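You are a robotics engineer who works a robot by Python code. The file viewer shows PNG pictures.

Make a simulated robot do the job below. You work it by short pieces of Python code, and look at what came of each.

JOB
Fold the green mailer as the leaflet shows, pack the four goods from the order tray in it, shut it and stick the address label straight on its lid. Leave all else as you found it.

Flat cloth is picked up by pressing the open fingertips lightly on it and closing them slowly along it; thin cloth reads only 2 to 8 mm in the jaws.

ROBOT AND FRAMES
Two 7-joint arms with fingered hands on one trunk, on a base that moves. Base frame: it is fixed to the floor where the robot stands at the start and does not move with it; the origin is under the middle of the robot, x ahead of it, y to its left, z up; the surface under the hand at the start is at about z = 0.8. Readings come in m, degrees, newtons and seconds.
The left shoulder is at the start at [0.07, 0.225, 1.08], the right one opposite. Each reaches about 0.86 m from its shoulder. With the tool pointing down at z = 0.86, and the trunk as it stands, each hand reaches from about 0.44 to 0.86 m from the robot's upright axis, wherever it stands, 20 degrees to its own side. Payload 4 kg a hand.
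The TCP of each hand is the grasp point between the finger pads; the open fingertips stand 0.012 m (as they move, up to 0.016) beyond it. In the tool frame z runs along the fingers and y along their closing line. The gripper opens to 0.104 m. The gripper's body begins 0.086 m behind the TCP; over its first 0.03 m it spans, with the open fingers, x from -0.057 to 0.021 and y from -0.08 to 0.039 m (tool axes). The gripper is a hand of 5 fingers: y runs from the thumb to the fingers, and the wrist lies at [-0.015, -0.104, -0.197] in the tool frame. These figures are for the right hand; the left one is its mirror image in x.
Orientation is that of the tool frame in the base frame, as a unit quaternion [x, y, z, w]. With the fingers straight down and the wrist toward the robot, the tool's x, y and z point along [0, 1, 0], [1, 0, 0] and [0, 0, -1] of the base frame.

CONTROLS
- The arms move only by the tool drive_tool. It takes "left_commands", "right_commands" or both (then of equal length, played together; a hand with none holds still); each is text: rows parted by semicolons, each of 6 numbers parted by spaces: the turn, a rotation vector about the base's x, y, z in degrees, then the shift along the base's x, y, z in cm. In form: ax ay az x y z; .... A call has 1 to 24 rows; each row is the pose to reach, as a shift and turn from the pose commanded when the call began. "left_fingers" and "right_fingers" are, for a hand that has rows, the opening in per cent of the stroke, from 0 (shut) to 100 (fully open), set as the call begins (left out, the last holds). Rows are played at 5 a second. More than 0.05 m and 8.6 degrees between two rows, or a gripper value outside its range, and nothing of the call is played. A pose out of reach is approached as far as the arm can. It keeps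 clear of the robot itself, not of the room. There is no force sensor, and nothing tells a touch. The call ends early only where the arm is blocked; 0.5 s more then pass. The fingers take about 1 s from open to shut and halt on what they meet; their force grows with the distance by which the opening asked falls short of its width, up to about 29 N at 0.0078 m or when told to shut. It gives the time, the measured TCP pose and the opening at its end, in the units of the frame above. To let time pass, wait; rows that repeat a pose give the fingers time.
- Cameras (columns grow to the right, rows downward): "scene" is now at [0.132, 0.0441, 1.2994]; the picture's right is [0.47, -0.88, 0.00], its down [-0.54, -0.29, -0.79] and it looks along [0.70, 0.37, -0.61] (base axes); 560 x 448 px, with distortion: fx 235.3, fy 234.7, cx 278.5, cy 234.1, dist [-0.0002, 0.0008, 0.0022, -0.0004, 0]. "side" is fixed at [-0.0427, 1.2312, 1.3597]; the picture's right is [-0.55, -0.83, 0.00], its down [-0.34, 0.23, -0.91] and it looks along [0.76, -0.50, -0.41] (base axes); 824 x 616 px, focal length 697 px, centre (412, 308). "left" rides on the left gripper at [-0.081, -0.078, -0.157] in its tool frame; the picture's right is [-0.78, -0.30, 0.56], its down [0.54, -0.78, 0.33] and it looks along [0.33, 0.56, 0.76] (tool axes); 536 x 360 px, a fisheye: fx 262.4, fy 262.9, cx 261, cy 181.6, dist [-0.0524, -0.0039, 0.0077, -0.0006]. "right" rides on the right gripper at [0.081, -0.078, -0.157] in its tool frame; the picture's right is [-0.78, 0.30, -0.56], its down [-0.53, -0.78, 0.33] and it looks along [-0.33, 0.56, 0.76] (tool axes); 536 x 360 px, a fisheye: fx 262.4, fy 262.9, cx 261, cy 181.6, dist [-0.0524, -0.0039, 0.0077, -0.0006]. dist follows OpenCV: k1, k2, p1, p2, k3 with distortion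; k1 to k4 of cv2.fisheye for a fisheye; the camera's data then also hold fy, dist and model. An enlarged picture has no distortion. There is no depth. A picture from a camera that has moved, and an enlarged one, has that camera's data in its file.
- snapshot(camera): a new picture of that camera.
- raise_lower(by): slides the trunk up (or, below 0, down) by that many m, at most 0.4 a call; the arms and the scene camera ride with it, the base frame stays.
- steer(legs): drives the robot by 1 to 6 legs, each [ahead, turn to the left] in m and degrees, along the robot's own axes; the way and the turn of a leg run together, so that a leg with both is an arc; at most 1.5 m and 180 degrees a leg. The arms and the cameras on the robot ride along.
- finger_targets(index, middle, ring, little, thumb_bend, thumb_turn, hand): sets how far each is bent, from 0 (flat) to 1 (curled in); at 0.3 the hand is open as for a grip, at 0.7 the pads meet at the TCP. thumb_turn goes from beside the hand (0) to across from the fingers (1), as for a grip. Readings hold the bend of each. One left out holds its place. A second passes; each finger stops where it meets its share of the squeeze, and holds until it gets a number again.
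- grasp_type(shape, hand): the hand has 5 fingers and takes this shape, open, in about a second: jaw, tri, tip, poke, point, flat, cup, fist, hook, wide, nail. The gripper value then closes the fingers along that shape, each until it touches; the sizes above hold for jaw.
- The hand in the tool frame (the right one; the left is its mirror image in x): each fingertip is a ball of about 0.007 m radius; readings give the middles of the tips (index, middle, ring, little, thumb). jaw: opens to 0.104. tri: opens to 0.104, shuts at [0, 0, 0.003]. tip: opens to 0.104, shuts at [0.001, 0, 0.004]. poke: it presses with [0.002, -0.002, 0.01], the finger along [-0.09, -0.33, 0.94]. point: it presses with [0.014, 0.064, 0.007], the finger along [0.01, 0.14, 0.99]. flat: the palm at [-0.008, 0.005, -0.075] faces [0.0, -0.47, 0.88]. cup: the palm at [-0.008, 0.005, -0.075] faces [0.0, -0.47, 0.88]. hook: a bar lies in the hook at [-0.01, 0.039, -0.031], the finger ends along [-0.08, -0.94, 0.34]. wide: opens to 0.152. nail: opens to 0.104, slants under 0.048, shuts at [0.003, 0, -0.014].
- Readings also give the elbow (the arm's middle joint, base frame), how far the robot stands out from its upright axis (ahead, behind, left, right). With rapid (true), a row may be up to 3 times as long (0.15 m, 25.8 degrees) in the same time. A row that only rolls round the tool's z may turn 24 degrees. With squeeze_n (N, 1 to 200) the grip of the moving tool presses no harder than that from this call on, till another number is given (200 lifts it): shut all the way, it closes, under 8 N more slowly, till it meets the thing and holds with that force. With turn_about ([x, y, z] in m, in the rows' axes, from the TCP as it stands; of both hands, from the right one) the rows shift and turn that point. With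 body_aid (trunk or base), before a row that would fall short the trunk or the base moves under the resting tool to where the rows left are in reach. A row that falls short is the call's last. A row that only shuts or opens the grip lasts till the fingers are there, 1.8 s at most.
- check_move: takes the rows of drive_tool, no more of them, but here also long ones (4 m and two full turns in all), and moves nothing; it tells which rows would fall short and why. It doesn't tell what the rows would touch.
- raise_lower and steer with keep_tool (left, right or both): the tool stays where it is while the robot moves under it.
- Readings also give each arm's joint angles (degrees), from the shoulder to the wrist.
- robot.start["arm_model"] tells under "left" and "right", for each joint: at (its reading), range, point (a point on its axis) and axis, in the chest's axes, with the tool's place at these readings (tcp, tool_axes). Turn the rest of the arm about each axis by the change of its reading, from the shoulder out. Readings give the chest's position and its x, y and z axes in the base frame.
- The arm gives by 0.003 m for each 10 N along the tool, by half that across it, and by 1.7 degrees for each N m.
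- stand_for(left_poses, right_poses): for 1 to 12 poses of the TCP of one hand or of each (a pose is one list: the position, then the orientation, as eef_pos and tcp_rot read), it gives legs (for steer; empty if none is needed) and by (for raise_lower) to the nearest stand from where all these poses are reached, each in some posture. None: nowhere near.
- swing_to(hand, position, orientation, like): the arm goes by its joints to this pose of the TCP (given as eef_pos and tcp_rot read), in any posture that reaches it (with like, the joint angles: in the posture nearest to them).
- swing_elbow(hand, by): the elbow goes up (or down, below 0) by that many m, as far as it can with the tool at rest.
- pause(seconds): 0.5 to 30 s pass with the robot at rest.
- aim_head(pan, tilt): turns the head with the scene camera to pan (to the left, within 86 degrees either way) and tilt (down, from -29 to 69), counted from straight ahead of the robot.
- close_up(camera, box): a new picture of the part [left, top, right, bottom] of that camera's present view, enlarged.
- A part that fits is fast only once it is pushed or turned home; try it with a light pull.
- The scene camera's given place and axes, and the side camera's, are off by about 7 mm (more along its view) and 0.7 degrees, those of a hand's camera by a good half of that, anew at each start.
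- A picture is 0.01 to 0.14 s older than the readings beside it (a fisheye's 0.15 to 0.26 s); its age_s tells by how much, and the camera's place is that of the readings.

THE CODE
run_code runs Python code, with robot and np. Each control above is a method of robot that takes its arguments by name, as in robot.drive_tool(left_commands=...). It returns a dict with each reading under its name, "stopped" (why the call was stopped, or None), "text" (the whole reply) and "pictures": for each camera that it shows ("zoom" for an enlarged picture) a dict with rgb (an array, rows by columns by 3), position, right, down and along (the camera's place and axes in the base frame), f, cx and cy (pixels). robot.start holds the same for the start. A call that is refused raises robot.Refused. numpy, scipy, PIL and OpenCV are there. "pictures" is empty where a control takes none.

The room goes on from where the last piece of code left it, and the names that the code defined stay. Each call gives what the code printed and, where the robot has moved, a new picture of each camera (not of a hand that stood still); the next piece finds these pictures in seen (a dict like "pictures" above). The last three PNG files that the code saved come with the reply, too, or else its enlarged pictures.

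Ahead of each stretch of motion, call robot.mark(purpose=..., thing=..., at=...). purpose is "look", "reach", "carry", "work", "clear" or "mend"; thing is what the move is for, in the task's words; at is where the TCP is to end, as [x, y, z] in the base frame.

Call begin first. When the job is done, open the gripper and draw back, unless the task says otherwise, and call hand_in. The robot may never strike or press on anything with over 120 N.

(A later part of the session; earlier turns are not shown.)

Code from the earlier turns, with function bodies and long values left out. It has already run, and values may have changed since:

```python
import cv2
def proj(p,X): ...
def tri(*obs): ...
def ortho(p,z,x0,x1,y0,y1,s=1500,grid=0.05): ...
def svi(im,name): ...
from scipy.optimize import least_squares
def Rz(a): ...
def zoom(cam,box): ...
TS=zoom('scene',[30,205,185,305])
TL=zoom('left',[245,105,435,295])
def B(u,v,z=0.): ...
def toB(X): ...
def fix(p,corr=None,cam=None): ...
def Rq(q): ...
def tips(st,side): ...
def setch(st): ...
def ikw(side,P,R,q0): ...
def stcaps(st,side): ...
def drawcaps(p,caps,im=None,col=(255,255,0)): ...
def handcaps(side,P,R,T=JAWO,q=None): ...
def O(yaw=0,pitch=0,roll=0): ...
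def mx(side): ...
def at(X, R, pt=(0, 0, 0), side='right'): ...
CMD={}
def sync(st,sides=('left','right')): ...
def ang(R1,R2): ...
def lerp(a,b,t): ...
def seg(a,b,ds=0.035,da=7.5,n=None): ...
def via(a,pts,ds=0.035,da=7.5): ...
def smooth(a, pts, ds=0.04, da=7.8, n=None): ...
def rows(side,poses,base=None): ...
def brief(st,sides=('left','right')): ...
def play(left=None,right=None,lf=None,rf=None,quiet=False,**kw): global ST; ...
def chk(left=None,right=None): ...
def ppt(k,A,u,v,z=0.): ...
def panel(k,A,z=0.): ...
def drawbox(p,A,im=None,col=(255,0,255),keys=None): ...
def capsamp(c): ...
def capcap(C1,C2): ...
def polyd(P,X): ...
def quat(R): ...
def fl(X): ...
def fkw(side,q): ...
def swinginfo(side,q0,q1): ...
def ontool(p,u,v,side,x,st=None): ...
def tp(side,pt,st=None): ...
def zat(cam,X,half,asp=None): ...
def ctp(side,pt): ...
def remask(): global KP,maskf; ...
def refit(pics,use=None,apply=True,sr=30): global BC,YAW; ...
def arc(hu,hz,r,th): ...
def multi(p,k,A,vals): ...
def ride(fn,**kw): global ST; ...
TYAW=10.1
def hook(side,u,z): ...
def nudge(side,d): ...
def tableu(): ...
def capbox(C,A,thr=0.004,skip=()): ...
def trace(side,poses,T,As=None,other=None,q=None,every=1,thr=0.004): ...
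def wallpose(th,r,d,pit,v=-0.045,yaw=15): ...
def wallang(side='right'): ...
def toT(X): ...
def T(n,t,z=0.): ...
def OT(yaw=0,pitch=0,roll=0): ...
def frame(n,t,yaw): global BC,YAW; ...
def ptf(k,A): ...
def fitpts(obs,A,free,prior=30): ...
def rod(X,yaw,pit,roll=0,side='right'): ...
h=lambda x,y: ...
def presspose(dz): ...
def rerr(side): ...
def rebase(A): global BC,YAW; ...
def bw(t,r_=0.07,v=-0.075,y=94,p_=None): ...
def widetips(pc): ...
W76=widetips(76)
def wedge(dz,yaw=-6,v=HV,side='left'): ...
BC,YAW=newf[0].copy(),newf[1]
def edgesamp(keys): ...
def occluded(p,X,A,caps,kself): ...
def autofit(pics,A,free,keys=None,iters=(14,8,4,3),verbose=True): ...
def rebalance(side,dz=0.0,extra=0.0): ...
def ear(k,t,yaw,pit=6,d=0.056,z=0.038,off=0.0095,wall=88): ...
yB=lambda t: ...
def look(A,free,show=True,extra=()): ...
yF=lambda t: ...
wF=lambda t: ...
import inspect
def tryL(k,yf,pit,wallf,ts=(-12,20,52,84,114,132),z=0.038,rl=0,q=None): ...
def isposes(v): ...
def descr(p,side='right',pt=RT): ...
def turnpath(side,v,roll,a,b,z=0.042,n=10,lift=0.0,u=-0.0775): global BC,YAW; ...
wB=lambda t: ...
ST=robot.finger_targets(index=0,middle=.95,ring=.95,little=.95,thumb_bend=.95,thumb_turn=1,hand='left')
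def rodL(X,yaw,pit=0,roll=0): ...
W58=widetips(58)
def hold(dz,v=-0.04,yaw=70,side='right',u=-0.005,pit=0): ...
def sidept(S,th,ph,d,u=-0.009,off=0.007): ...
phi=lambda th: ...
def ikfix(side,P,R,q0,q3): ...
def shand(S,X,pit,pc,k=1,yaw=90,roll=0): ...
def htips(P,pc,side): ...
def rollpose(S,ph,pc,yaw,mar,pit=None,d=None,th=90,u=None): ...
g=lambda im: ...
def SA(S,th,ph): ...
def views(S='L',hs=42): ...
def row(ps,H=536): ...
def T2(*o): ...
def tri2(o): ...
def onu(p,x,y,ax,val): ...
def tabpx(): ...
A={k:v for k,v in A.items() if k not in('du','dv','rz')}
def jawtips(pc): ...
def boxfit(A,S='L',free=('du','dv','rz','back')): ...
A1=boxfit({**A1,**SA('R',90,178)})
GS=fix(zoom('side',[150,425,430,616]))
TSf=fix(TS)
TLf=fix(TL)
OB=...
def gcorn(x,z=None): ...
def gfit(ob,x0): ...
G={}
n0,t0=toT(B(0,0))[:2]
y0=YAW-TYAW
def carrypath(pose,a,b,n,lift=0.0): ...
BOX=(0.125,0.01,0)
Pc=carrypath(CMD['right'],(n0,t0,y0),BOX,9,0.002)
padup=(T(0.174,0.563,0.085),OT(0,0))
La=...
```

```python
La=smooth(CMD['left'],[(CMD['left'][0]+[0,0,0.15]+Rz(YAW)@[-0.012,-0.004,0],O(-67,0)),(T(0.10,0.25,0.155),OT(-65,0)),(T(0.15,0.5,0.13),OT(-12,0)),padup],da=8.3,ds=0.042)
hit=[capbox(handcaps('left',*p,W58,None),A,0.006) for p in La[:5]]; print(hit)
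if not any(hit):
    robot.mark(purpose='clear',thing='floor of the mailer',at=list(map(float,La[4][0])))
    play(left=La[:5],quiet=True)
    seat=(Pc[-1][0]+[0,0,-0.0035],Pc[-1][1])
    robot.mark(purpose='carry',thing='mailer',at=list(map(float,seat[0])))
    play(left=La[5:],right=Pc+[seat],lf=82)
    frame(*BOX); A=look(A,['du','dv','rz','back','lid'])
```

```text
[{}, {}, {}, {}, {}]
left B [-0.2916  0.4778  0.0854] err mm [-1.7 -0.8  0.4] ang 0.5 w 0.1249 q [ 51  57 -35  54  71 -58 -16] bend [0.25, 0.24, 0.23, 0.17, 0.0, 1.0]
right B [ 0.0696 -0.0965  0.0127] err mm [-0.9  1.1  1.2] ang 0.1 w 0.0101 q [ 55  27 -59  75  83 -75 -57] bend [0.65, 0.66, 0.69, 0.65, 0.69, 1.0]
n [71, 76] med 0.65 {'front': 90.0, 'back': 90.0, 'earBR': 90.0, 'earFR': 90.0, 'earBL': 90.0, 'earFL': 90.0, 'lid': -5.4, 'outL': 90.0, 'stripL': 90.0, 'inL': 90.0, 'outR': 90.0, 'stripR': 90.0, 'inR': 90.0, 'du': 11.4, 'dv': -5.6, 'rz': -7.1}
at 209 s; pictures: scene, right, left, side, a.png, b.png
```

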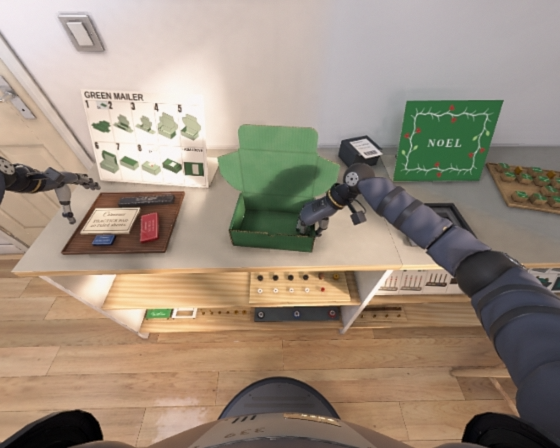

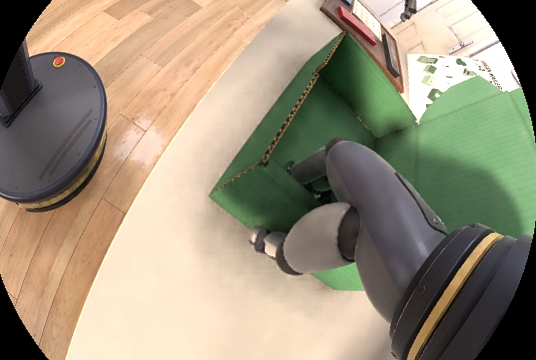

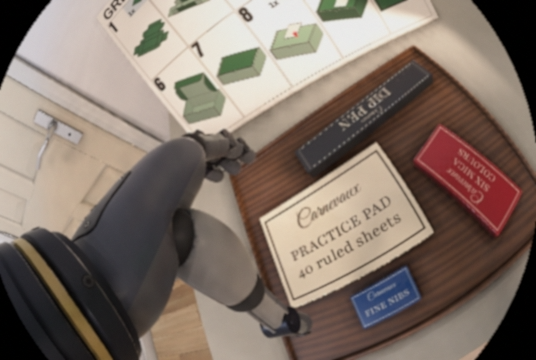

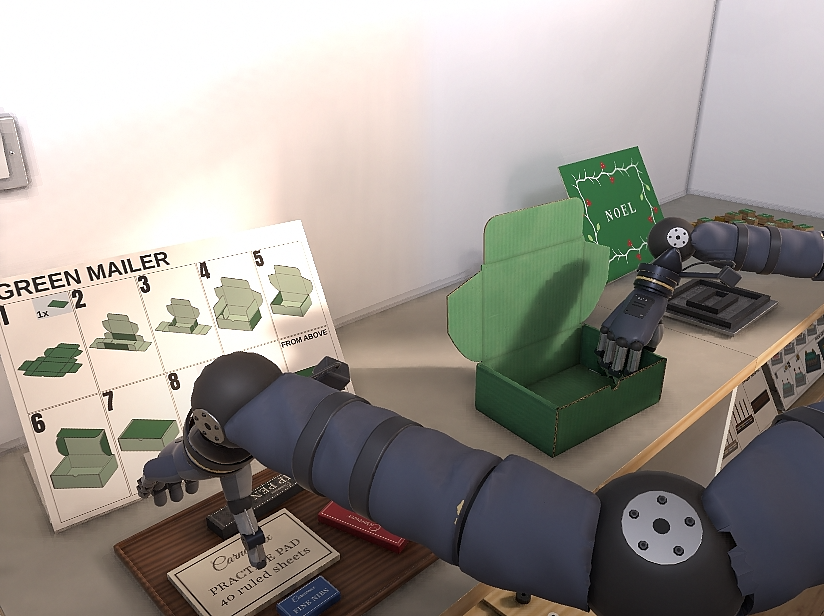

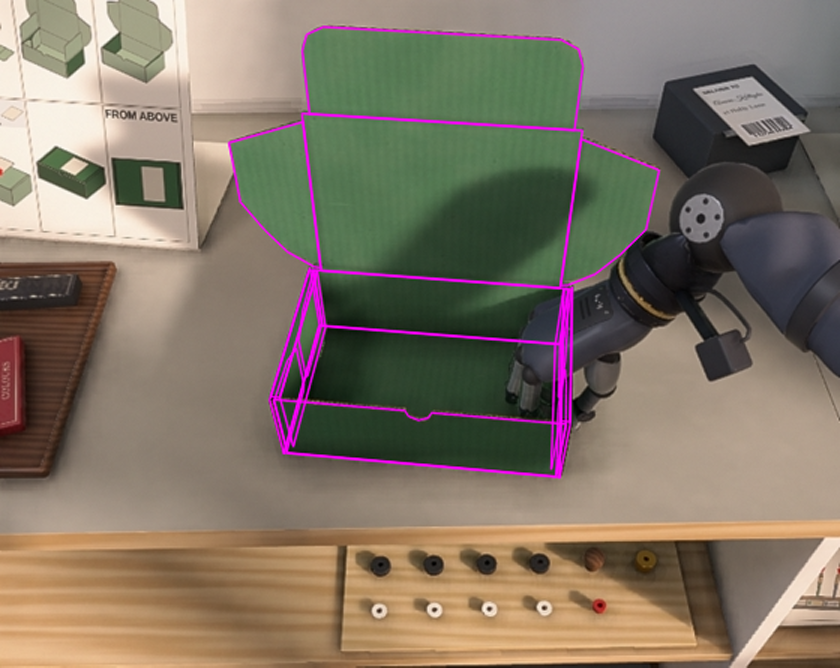

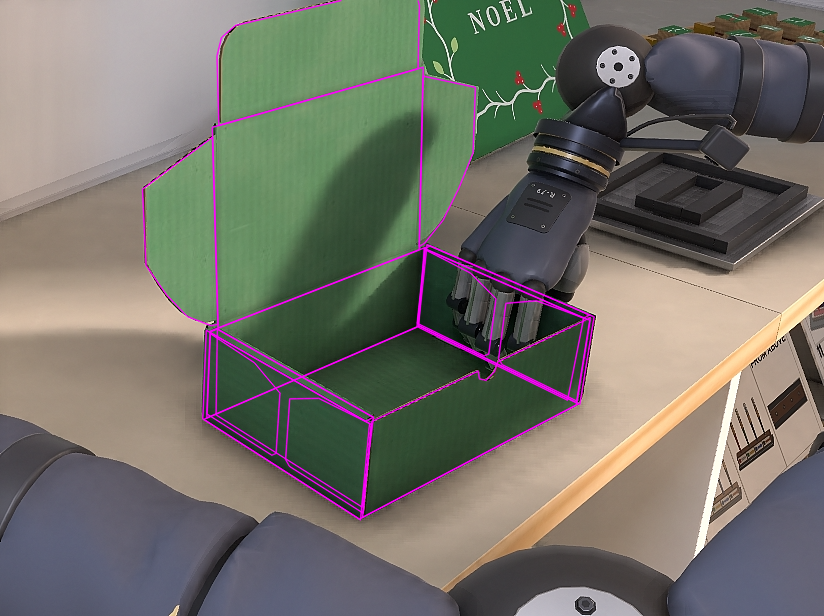

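```python
rebase(A); A={k:v for k,v in A.items() if k not in('du','dv','rz')}
def drawg(p,keys=None,im=None):
    im=p['rgb'].copy() if im is None else im
    for k in keys or G:
        C=gcorn(G[k]); P=np.vstack([np.linspace(C[i],C[(i+1)%4],8) for i in range(4)])
        cv2.polylines(im,[np.round(proj(p,P)*16).astype(np.int32)],True,(0,255,255),1,cv2.LINE_AA,4)
    return im
GL=zat('left',T(0.17,0.50,0.01),130); GSc=zat('scene',T(0.17,0.48,0.01),55)
svi(cv2.resize(drawg(GL),None,fx=2,fy=2,interpolation=cv2.INTER_CUBIC),'a.png'); svi(cv2.resize(drawg(GSc),None,fx=2,fy=2,interpolation=cv2.INTER_CUBIC),'b.png')
print(ST['left_fingertips']); print([toT(x).round(4) for x in tips(ST,'left')])
```

```text
centre n,t [0.1364 0.0044] yaw -7.1
[[-0.0056, 0.0687, -0.0021], [0.0104, 0.0695, -0.0026], [0.0279, 0.0701, -0.0056], [0.0429, 0.0671, -0.0258], [0.0009, -0.0703, -0.0033]]
[array([0.2409, 0.5575, 0.0876]), array([0.2417, 0.5735, 0.088 ]), array([0.2424, 0.5911, 0.0909]), array([0.2395, 0.6062, 0.1109]), array([0.1019, 0.5647, 0.0886])]
at 209 s; pictures: a.png, b.png
```

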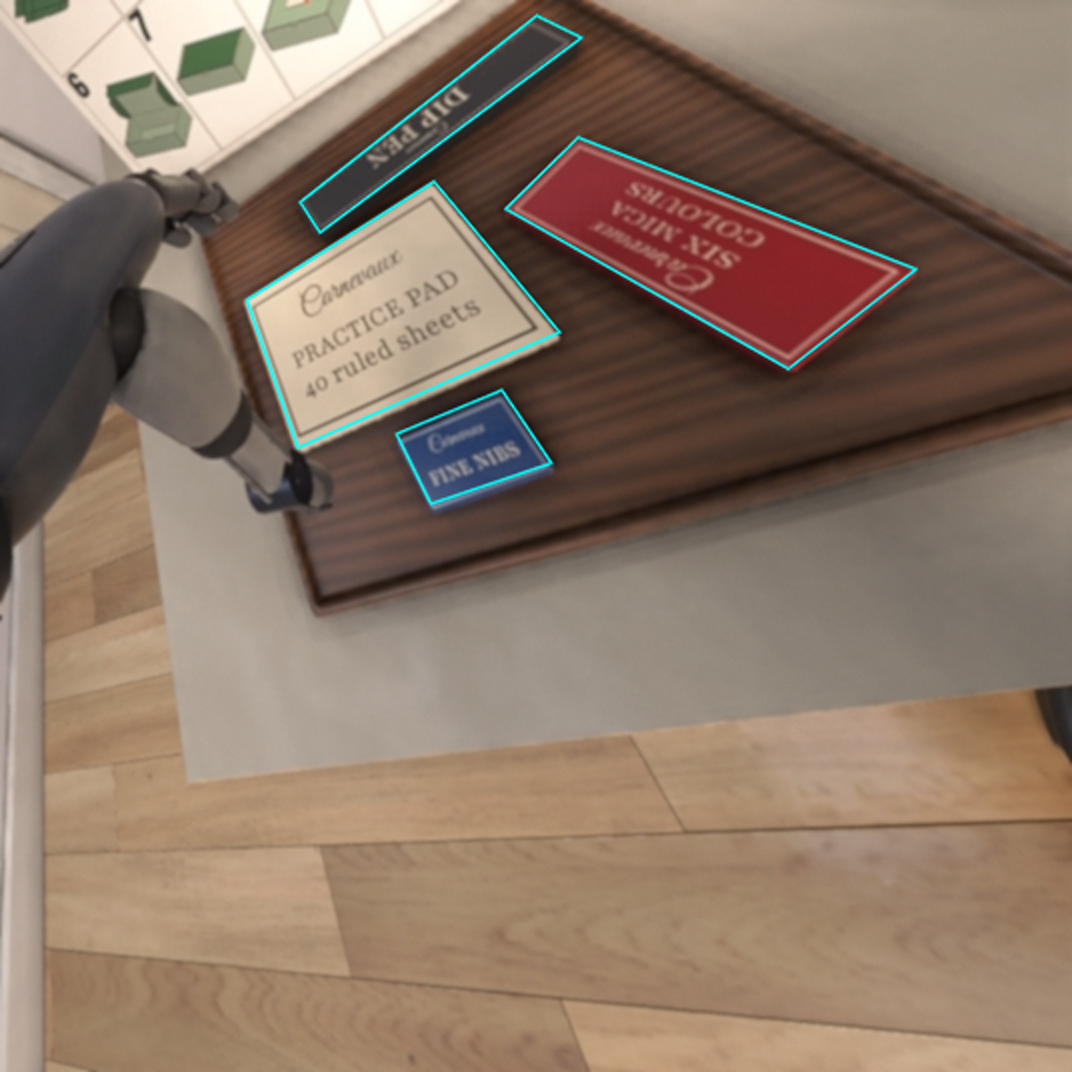

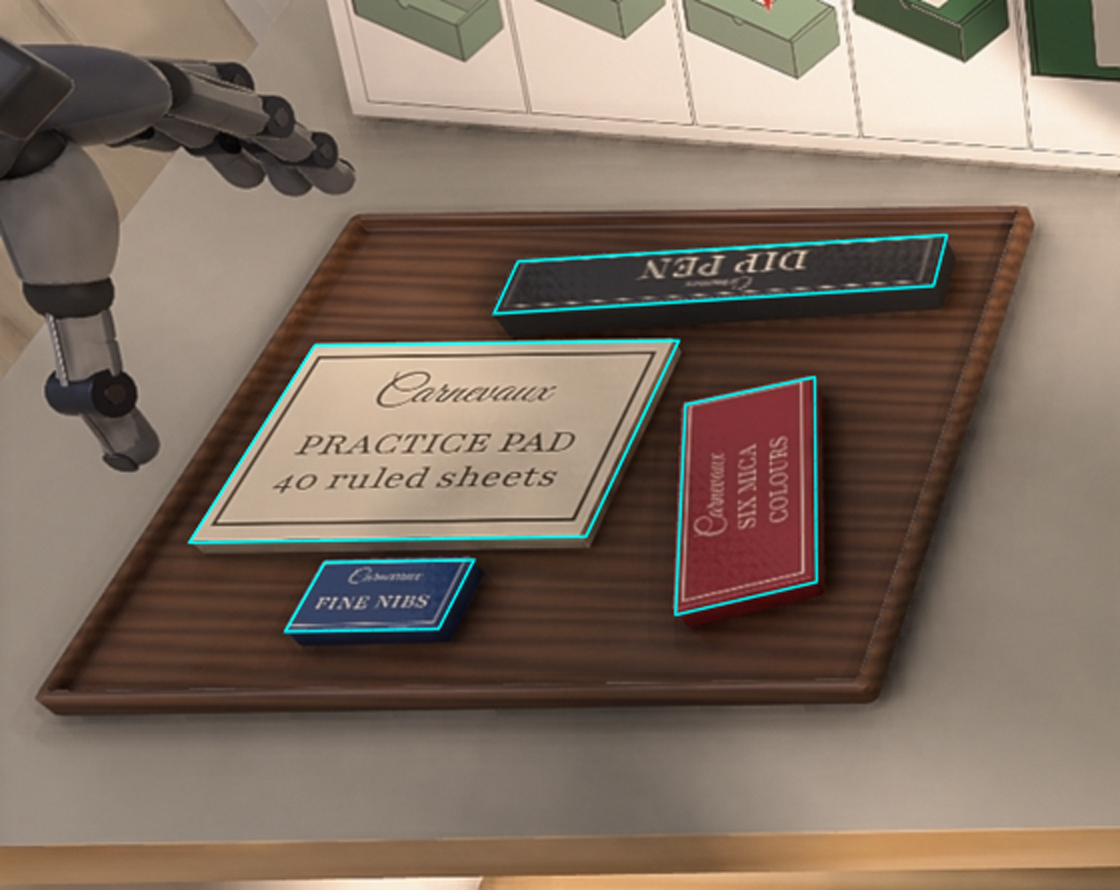

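```python
gp=(T(0.177,0.563,0.0115),OT(0,0))
Lp_=seg(CMD['left'],(gp[0]+[0,0,0.012],gp[1]),n=3)+[gp]
Rc=CMD['right']; r1=(Rc[0]+[0,0,0.006],Rc[1]); r2=(B(-0.032,-0.125,0.118),O(92,0))
Rp_=[r1]+seg(r1,r2,n=3)
robot.mark(purpose='reach',thing='practice pad',at=list(map(float,gp[0])))
play(left=Lp_,right=Rp_,lf=78,rf=32)
print([toT(x).round(4) for x in tips(ST,'left')[[0,1,2,4]]],rerr('left'))
p1=zat('right',B(0.0,-0.11,0.03),90); p2=zat('side',B(0,-0.1,0.01),40); p3=zat('left',T(0.17,0.55,0.01),130)
svi(row([p1,p2]),'a.png'); svi(drawg(p3),'b.png')
```

```text
left B [-0.0282  0.559   0.0115] err mm [ 0.6 -0.3  0. ] ang 0.3 w 0.1177 q [ 48  52 -34  44  72 -51 -23] bend [0.26, 0.26, 0.25, 0.22, 0.09, 0.97]
right B [-0.0317 -0.1239  0.1188] err mm [0.3 1.1 0.8] ang 0.3 w 0.0482 q [ 60  33 -54  84  89 -79 -45] bend [0.51, 0.51, 0.51, 0.51, 0.51, 1.0]
[array([0.244 , 0.5574, 0.0127]), array([0.2441, 0.5742, 0.011 ]), array([0.2446, 0.5898, 0.0156]), array([0.1104, 0.5628, 0.0133])] [-0.32 -0.01 -0.12]
at 211 s; pictures: scene, right, left, side, a.png, b.png
```

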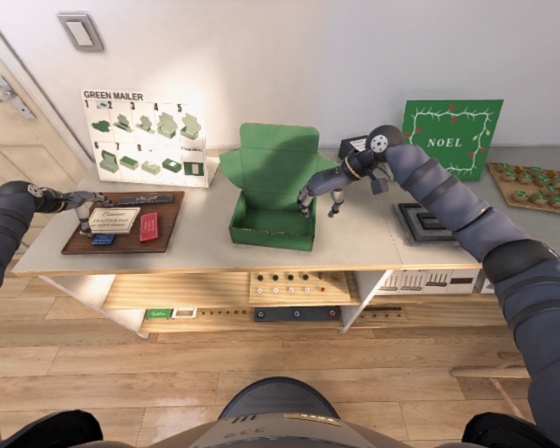

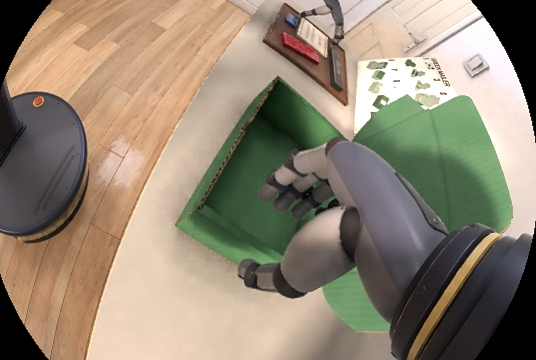

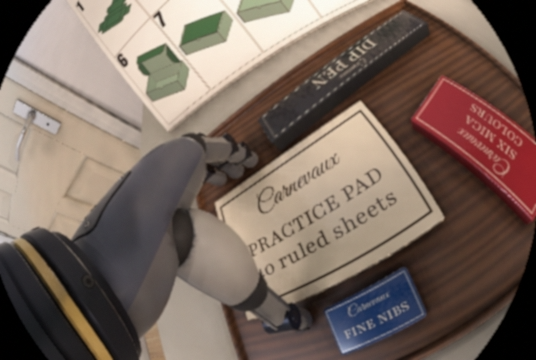

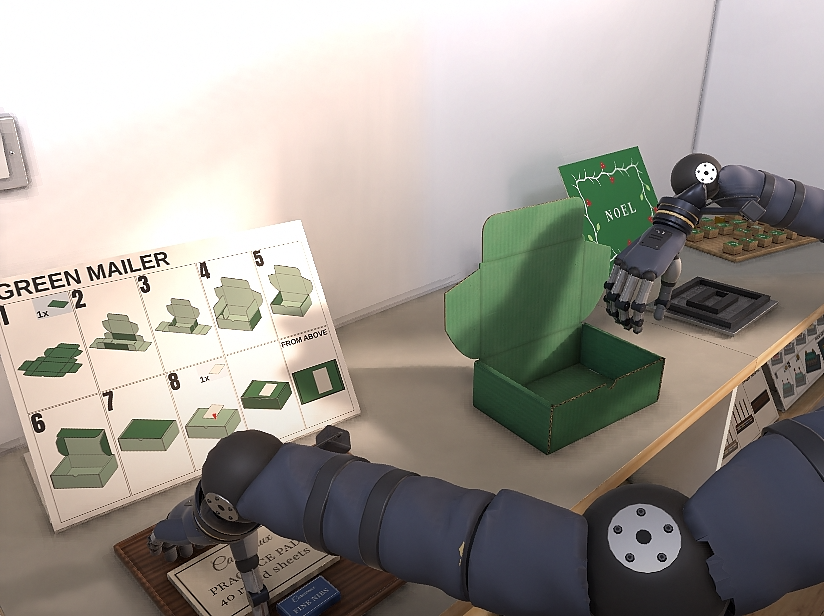

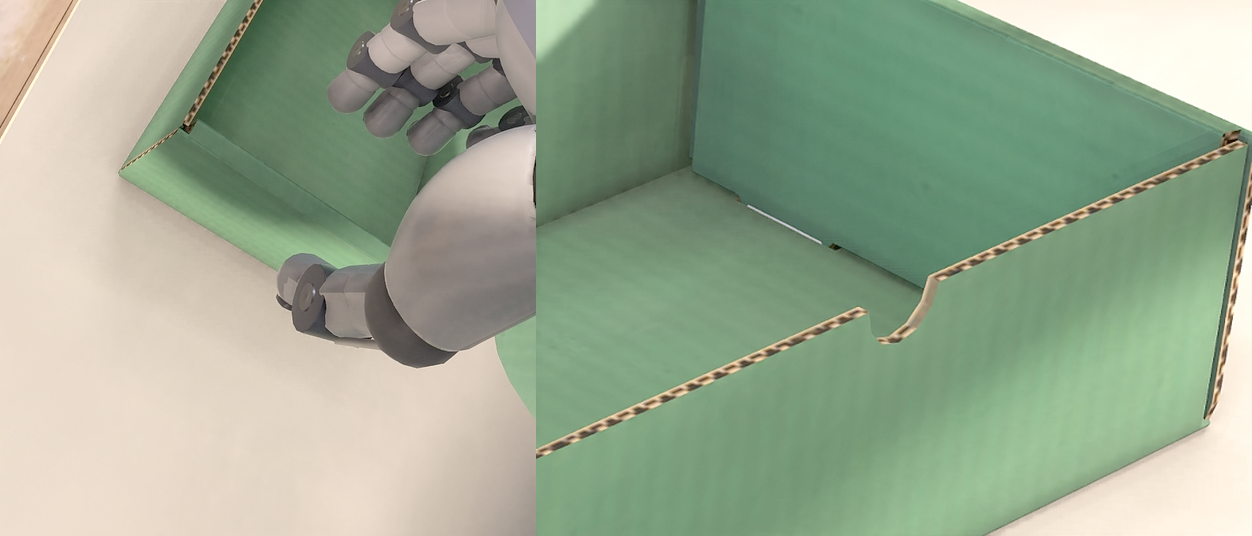

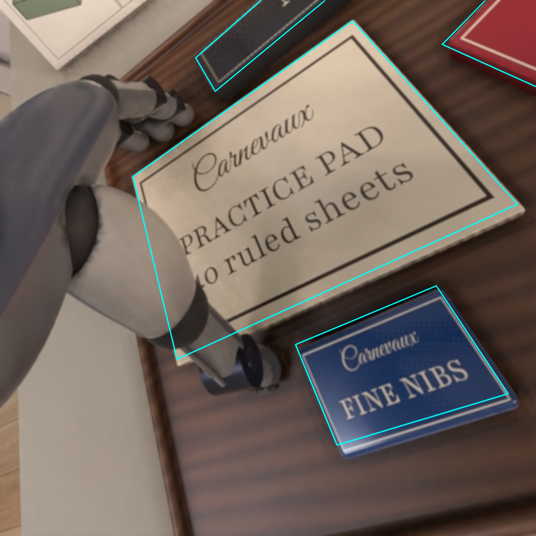

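```python
gp2=(T(0.1755,0.563,0.0100),OT(0,0))
robot.mark(purpose='reach',thing='practice pad',at=list(map(float,gp2[0])))
play(left=[gp2]*3,lf=0,squeeze_n=16)
print([toT(x).round(4) for x in tips(ST,'left')[[0,1,2,4]]],rerr('left'))
if 0.095<ST['left_width']<0.112:
    up=(gp2[0]+[0,0,0.045],gp2[1])
    robot.mark(purpose='carry',thing='practice pad',at=list(map(float,up[0])))
    play(left=[lerp(gp2,up,0.3),up])
A=look(A,['du','dv','rz','back','lid'],show=False)
p3=zat('left',np.array(ST['left_eef_pos']),130); p2=zat('side',np.array(ST['left_eef_pos']),70); p1=zat('scene',np.array(ST['left_eef_pos']),40); svi(row([p3,p2,p1],440),'a.png')
```

```text
left B [-0.029   0.5599  0.0136] err mm [1.2 0.7 3.6] ang 0.7 w 0.1036 q [ 47  52 -34  45  73 -50 -23] bend [0.3, 0.3, 0.33, 0.34, 0.26, 0.97]
[array([0.2346, 0.5577, 0.0109]), array([0.237 , 0.574 , 0.0114]), array([0.2327, 0.5908, 0.0142]), array([0.115 , 0.5636, 0.0118])] [-0.14 -0.65 -0.28]
left B [-0.0299  0.5583  0.0537] err mm [ 0.3 -0.8 -1.3] ang 0.5 w 0.0892 q [ 49  55 -35  51  72 -55 -18] bend [0.37, 0.35, 0.37, 0.39, 0.36, 0.98]
n [75, 79] med 0.64 {'front': 90.0, 'back': 89.3, 'earBR': 90.0, 'earFR': 90.0, 'earBL': 90.0, 'earFL': 90.0, 'lid': -3.9, 'outL': 90.0, 'stripL': 90.0, 'inL': 90.0, 'outR': 90.0, 'stripR': 90.0, 'inR': 90.0, 'du': 5.5, 'dv': -1.5, 'rz': -1.5}
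at 213 s; pictures: scene, left, side, a.png
```

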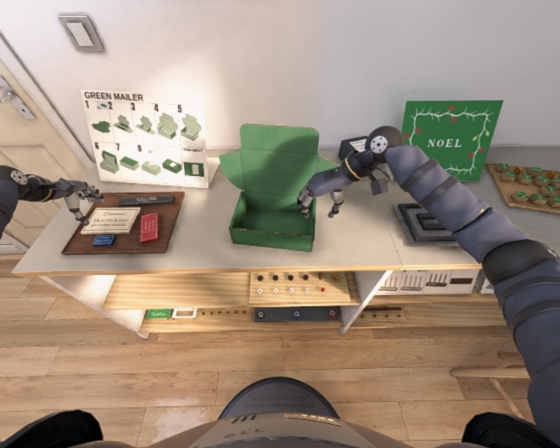

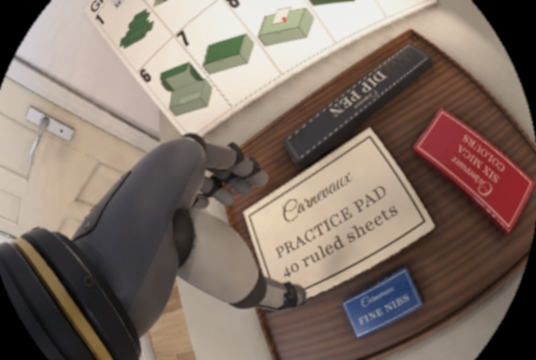

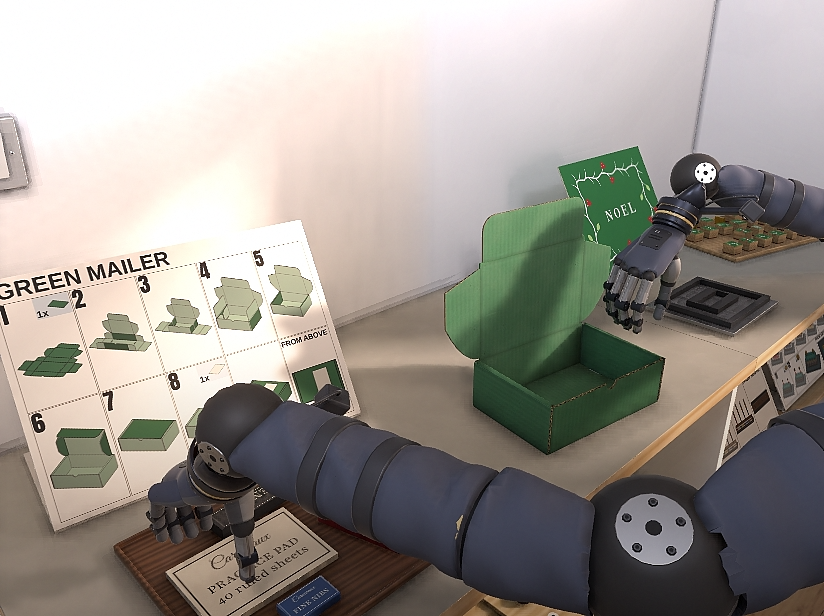

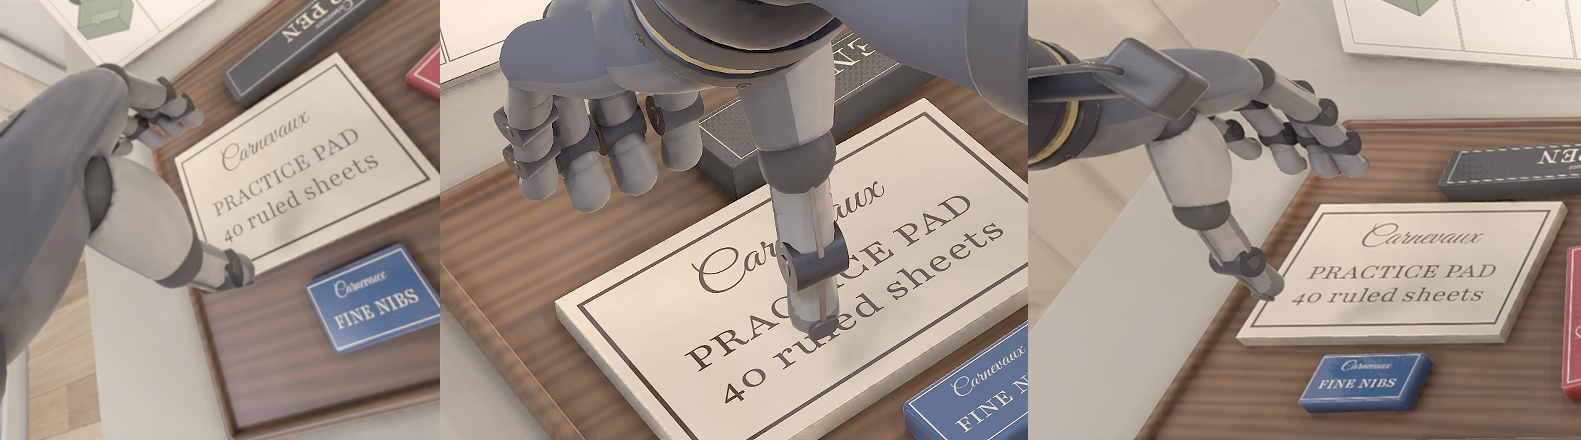

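```python
rebase(A); A={k:v for k,v in A.items() if k not in('du','dv','rz')}
for pc in (22,27,35,40,76):
    out=[]
    for u in (-0.035,-0.03,-0.025,-0.02,0.0,0.015,0.02,0.025,0.03):
        c=capbox(handcaps('left',B(u,0.0,0.012),O(0,0),widetips(pc),None),A,0.02); out.append((u,{k:v[1] for k,v in c.items() if k in('front','back','lid')}))
    print(pc,out)
def HS(psi,tau,side='right'):
    a,b=np.radians([psi,tau]); z=np.array([np.cos(a)*np.cos(b),np.sin(a)*np.cos(b),-np.sin(b)]); y=np.array([np.sin(a),-np.cos(a),0]); R=np.stack([np.cross(y,z),y,z],1)
    if side=='left': R=np.diag([1,-1,1.])@R@np.diag([-1,1,1.])
    return Rz(YAW)@R
FP=30
lam=lambda b: np.interp(b,[-15,0,25,60,90,110,125,138],[-4,-4,9,9,2,-7,-15,-21])
def flap(S,b,s=0.072,d=0.05,l=None,off=0.007):
    side='left' if S=='L' else 'right'; sg=1 if S=='L' else -1; l=lam(b) if l is None else l
    X=ppt('dust'+S,{'back':89,'lid':l,'dust'+S:b},0.151+s,sg*(0.1085+d),-0.003-off)
    return at(B(*X),HS(np.interp(b,[0,70,138],[98,88,62]),7,side),widetips(FP)[0],side)
bs=[-14,2,18,34,50,66,82,97,111,123,132,138]
FR=[flap('R',b) for b in bs]
rwait=(FR[0][0]+Rz(YAW)@[0,-0.07,0.0],FR[0][1])
Rw=smooth(CMD['right'],[(B(-0.03,-0.22,0.14),lerp(CMD['right'],rwait,0.35)[1]),rwait],da=8.3)
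print(len(Rw)); q=trace('right',Rw,widetips(FP),A,thr=0.015,every=2)
hw=wedge(-0.008,-4,0.03,'left'); HC=handcaps('left',*hw,W76,ikw('left',*hw,ST['left_joint angles'])[0])
trace('right',FR,widetips(FP),[{**A,'lid':lam(b),'dustR':max(b,0)} for b in bs],other=HC,q=q,thr=0.006)
print(robot.check_move(right_commands=rows('right',Rw[1::2]+FR))['text'][:100])
```

```text
centre n,t [0.1417 0.0022] yaw -8.6
22 [(-0.035, {'front': -9.0}), (-0.03, {'front': -7.2}), (-0.025, {'front': -4.1}), (-0.02, {'front': -0.2}), (0.0, {'front': 18.5, 'back': 19.0}), (0.015, {'back': 4.0, 'lid': 13.0}), (0.02, {'back': -1.0, 'lid': 8.4}), (0.025, {'back': -6.0, 'lid': 4.0}), (0.03, {'back': -10.0, 'lid': -0.9})]
27 [(-0.035, {'front': -9.0}), (-0.03, {'front': -8.8}), (-0.025, {'front': -5.4}), (-0.02, {'front': -1.7}), (0.0, {'front': 16.6, 'back': 16.9}), (0.015, {'back': 1.9, 'lid': 11.7}), (0.02, {'back': -3.1, 'lid': 7.1}), (0.025, {'back': -8.1, 'lid': 2.9}), (0.03, {'back': -10.0, 'lid': -1.9})]
35 [(-0.035, {'front': -9.0}), (-0.03, {'front': -9.0}), (-0.025, {'front': -7.4}), (-0.02, {'front': -3.7}), (0.0, {'front': 14.0, 'back': 14.0}), (0.015, {'back': -1.0, 'lid': 9.8}), (0.02, {'back': -6.0, 'lid': 5.2}), (0.025, {'back': -10.0, 'lid': 1.0}), (0.03, {'back': -10.0, 'lid': -3.3})]
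40 [(-0.035, {'front': -9.0}), (-0.03, {'front': -9.0}), (-0.025, {'front': -9.0}), (-0.02, {'front': -4.7}), (0.0, {'front': 12.6, 'back': 12.4}), (0.015, {'back': -2.6, 'lid': 8.1}), (0.02, {'back': -7.6, 'lid': 4.0}), (0.025, {'back': -10.0, 'lid': -0.1}), (0.03, {'back': -10.0, 'lid': -4.0})]
76 [(-0.035, {'front': -0.9}), (-0.03, {'front': -4.2}), (-0.025, {'front': -6.3}), (-0.02, {'front': -6.5}), (0.0, {'front': 0.3, 'back': 2.3, 'lid': 12.3}), (0.015, {'front': 15.3, 'back': -10.0, 'lid': 1.5}), (0.02, {'back': -10.0, 'lid': -2.8}), (0.025, {'back': -10.0, 'lid': -5.6}), (0.03, {'back': -10.0, 'lid': -8.8})]
14
0 [ 58  36 -51  84  94 -78 -44]   {}
2 [ 54  40 -45  80 103 -77 -40]   {}
4 [ 50  42 -40  75 111 -76 -36]   {}
6 [ 47  42 -37  69 117 -73 -31]   {}
8 [ 44  41 -34  64 122 -69 -25]   {}
10 [ 41  40 -31  61 127 -64 -17]   {}
12 [ 38  39 -29  61 130 -56  -8]   {}
13 [ 36  38 -29  62 132 -51  -3]   {}
0 [ 37  34 -33  67 128 -43   0]  (0.152, 'thb', 'cam') {}
1 [ 35  36 -33  72 128 -40   2]  (0.143, 'thb', 'cam') {'dustR': ('f0b', -0.2)}
2 [ 29  40 -33  81 127 -33   5]  (0.125, 'thb', 'cam') {'dustR': ('f1b', -0.9)}
3 [ 25  42 -33  88 126 -27   7]  (0.11, 'thb', 'cam') {'dustR': ('f1b', -1.4)}
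4 [ 24  44 -35  92 124 -20   9]  (0.096, 'thb', 'cam') {'dustR': ('f1b', -0.8)}
5 [ 24  45 -40  96 122 -13  13]  (0.082, 'thb', 'cam') {'dustR': ('f0b', -0.7)}
6 [ 32  50 -54 101 127   3  13]  (0.066, 'thb', 'cam') {'dustR': ('f0b', -0.9)}
7 [ 39  50 -65 104 137  17   6]  (0.056, 'thb', 'cam') {'dustR': ('f0b', -1.1)}
8 [ 42  47 -69 105 144  26   1]  (0.052, 'thb', 'cam') {'dustR': ('f0b', -1.3)}
9 [ 43  43 -70 104 147  34  -3]  (0.05, 'thb', 'cam') {'dustR': ('f1b', -2.1)}
10 [ 44  40 -70 103 148  38  -5]  (0.046, 'tha', 'cam') {'dustR': ('f1b', -3.6)}
11 [ 44  38 -70 102 148  41  -5]  (0.045, 'tha', 'cam') {'dustR': ('f1b', -4.7)}
every row is in reach
right fingertips at the last pose, as now bent (base frame): [[0.654, 0.451, 0
at 215 s; pictures: scene, left, side
```

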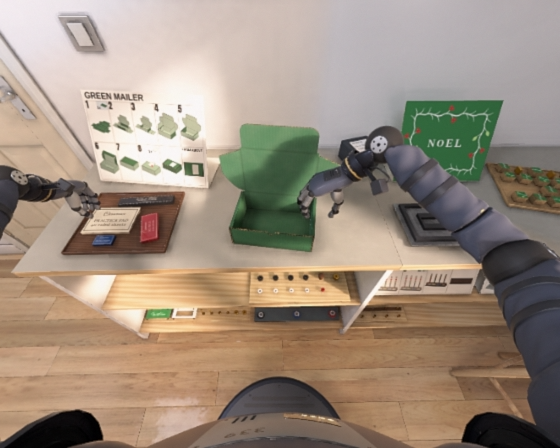

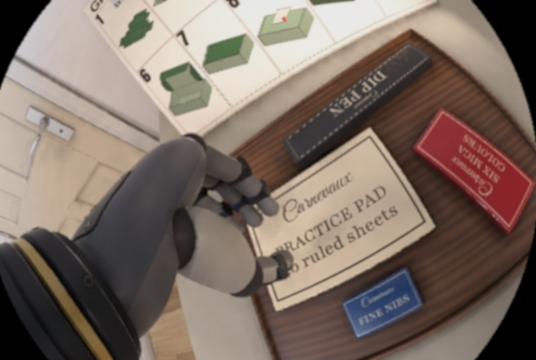

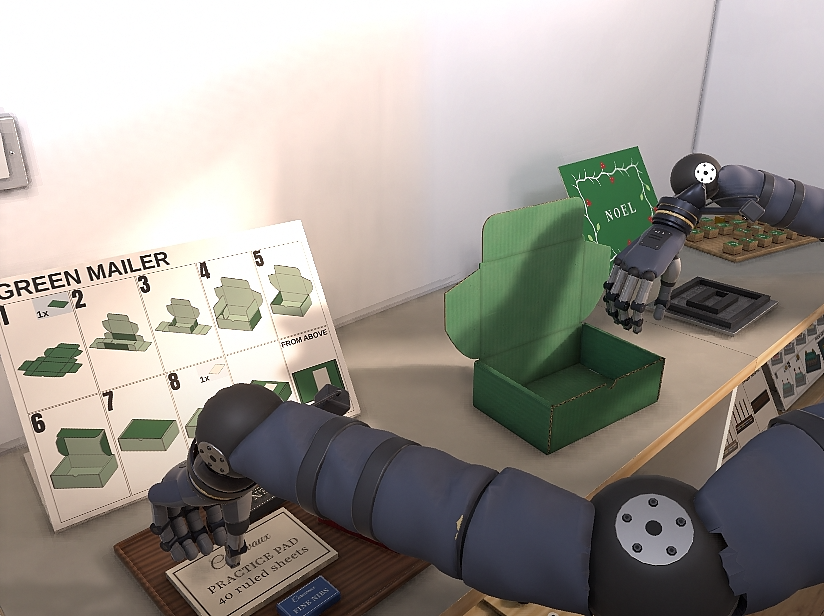

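```python
gp=(T(0.1755,0.560,0.0132),OT(0,0))
robot.mark(purpose='mend',thing='practice pad',at=list(map(float,gp[0])))
Lp_=[CMD['left']]*3+seg(CMD['left'],gp,n=3)
Rw=smooth(CMD['right'],[(B(-0.03,-0.22,0.14),lerp(CMD['right'],rwait,0.35)[1]),rwait],da=8.3)
play(left=Lp_,lf=77,squeeze_n=200)
print([toT(x).round(4) for x in tips(ST,'left')[[0,1,2,4]]],rerr('left'))
play(left=[gp],lf=0,squeeze_n=200)
print([toT(x).round(4) for x in tips(ST,'left')[[0,1,2,4]]],rerr('left'))
p3=zat('left',np.array(ST['left_eef_pos']),130); p2=zat('side',T(0.2,0.57,0.01),45); p1=zat('scene',np.array(ST['left_eef_pos']),30); svi(row([p3,p2,p1],440),'a.png')
```

```text
left B [-0.0494  0.557   0.0141] err mm [0.5 0.4 0.9] ang 0.5 w 0.1175 q [ 47  52 -35  46  73 -50 -22] bend [0.28, 0.27, 0.26, 0.29, 0.11, 0.97]
[array([0.2415, 0.5546, 0.0154]), array([0.2424, 0.5716, 0.0132]), array([0.2425, 0.588 , 0.0171]), array([0.1107, 0.561 , 0.0157])] [-0.31 -0.18 -0.28]
left B [-0.0506  0.5568  0.0149] err mm [-0.7  0.2  1.7] ang 0.4 w 0.0936 q [ 47  52 -35  46  73 -50 -21] bend [0.32, 0.33, 0.33, 0.4, 0.34, 0.99]
[array([0.2305, 0.554 , 0.0118]), array([0.2306, 0.5714, 0.0128]), array([0.2312, 0.5883, 0.0147]), array([0.1142, 0.5602, 0.0132])] [-0.23 -0.26 -0.28]
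at 220 s; pictures: scene, left, side, a.png
```

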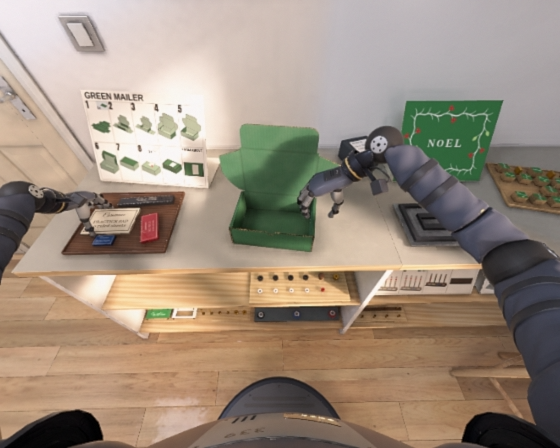

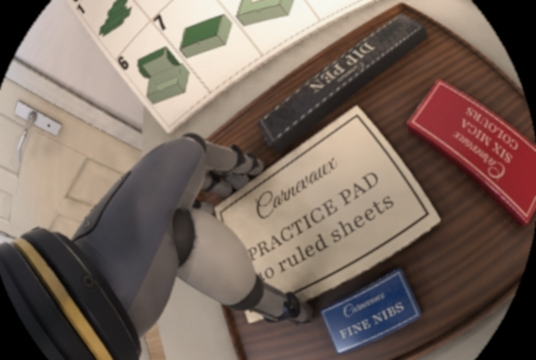

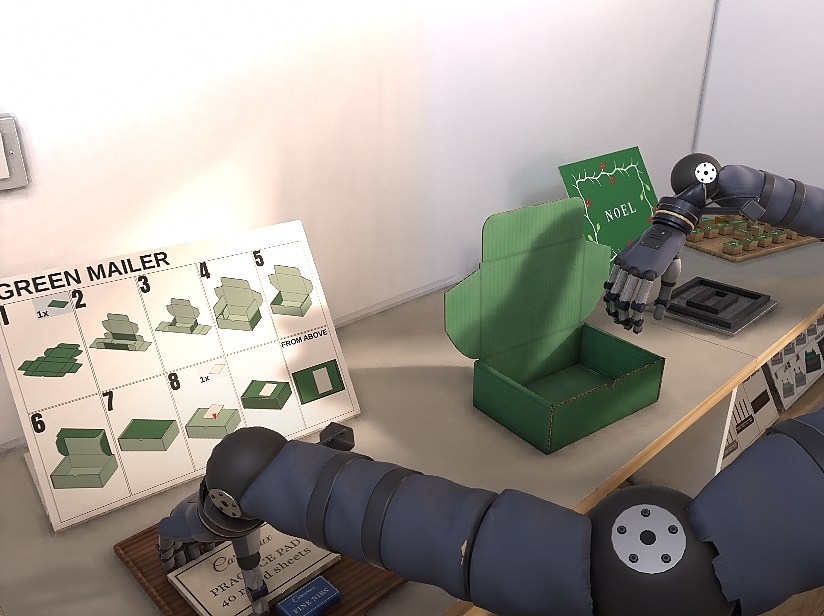

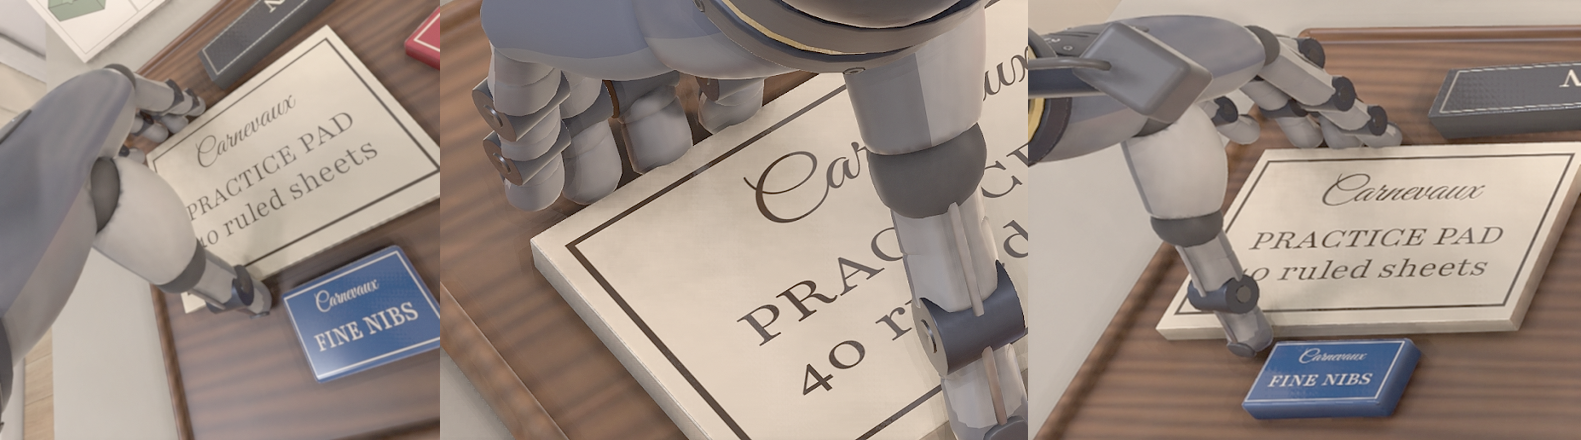

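```python
print(toT(CMD['left'][0]), toB(CMD['right'][0]))
print(ST.keys())
pl=robot.snapshot(camera='left')['pictures']['left']
ps=zat('side',T(0.175,0.53,0.02),70)
pc_=zat('scene',T(0.175,0.50,0.02),60)
svi(row([pl,ps,pc_],480),'a.png')
for n_ in ('Rw','rwait','gp'):
    v_=globals().get(n_)
    if isinstance(v_,tuple): print(n_,toB(v_[0]).round(3),v_[1].round(2))
    else: print(n_,len(v_),[toB(p[0]).round(3) for p in v_])
print(len(FR),[toB(p[0]).round(3) for p in FR], bs)
```

```text
[0.1755 0.56   0.0132] [-0.0343 -0.1244  0.118 ]
dict_keys(['stopped', 'text', 'clock', 'left_eef_pos', 'left_tcp_rot', 'left_width', 'left_shape', 'left_bend', 'left_fingertips', 'left_joint angles', 'left_elbow', 'right_eef_pos', 'right_tcp_rot', 'right_width', 'right_shape', 'right_bend', 'right_fingertips', 'right_joint angles', 'right_elbow', "left joints allow a turn about the tool's z of", 'trunk travel left (down, up)', 'robot x, y, heading', 'stands out', 'chest position', 'chest axes', 'head pan, tilt', 'pictures'])
Rw 14 [array([-0.033, -0.144,  0.122]), array([-0.032, -0.163,  0.127]), array([-0.03 , -0.18 ,  0.131]), array([-0.025, -0.193,  0.133]), array([-0.019, -0.203,  0.135]), array([-0.011, -0.211,  0.137]), array([-0.002, -0.217,  0.137]), array([ 0.008, -0.222,  0.138]), array([ 0.018, -0.225,  0.138]), array([ 0.029, -0.227,  0.138]), array([ 0.041, -0.229,  0.137]), array([ 0.052, -0.23 ,  0.137]), array([ 0.064, -0.232,  0.136]), array([ 0.075, -0.233,  0.136])]
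rwait [ 0.075 -0.233  0.136] [[-0.02  0.99 -0.16]
 [ 0.12  0.17  0.98]
 [ 0.99  0.   -0.12]]
gp [-0.05   0.557  0.013] [[-0.18  0.98  0.  ]
 [ 0.98  0.18  0.  ]
 [ 0.    0.   -1.  ]]
12 [array([ 0.075, -0.163,  0.136]), array([ 0.061, -0.167,  0.137]), array([ 0.036, -0.166,  0.137]), array([ 0.017, -0.16 ,  0.134]), array([ 0.005, -0.152,  0.133]), array([-0.002, -0.14 ,  0.133]), array([-0.004, -0.125,  0.135]), array([-0.   , -0.109,  0.14 ]), array([ 0.01 , -0.094,  0.144]), array([ 0.022, -0.081,  0.147]), array([ 0.032, -0.072,  0.148]), array([ 0.04 , -0.067,  0.147])] [-14, 2, 18, 34, 50, 66, 82, 97, 111, 123, 132, 138]
at 220 s; pictures: a.png
```

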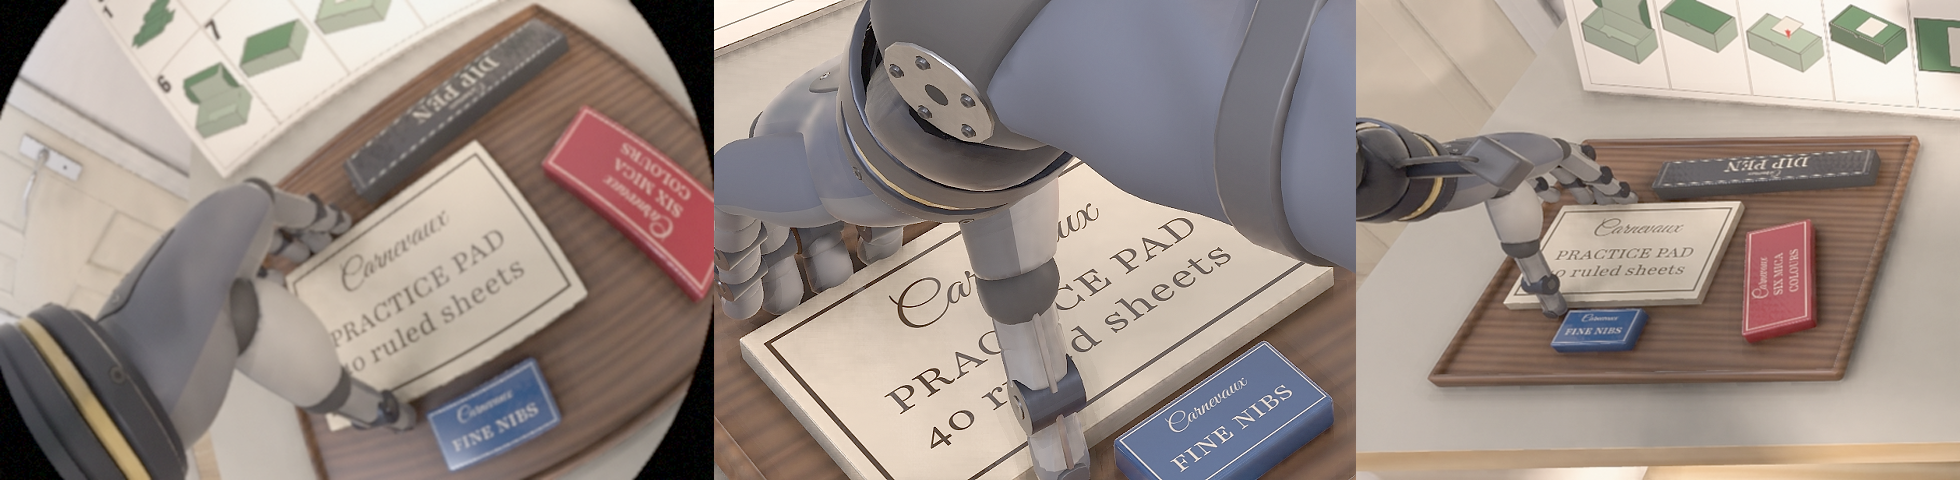

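```python
P0,R0=CMD['left']
robot.mark(purpose='carry',thing='practice pad',at=(P0+[0,0,0.022]).tolist())
play(left=[(P0+[0,0,d],R0) for d in (0.002,0.005,0.012,0.022)])
print([toT(x).round(4) for x in tips(ST,'left')])
ps=zat('side',T(0.175,0.53,0.02),80)
pc_=zat('scene',T(0.175,0.50,0.02),60)
svi(row([ps,pc_],600),'a.png')
```

```text
left B [-0.0501  0.5572  0.0343] err mm [-0.1  0.6 -0.9] ang 0.4 w 0.0134 q [ 48  54 -35  49  72 -53 -19] bend [0.64, 0.66, 0.43, 0.62, 0.65, 1.0]
[array([0.1895, 0.5549, 0.0307]), array([0.1877, 0.5709, 0.0297]), array([0.218 , 0.5874, 0.0341]), array([0.1964, 0.6022, 0.0463]), array([0.1634, 0.5604, 0.0329])]
at 221 s; pictures: scene, left, side, a.png
```

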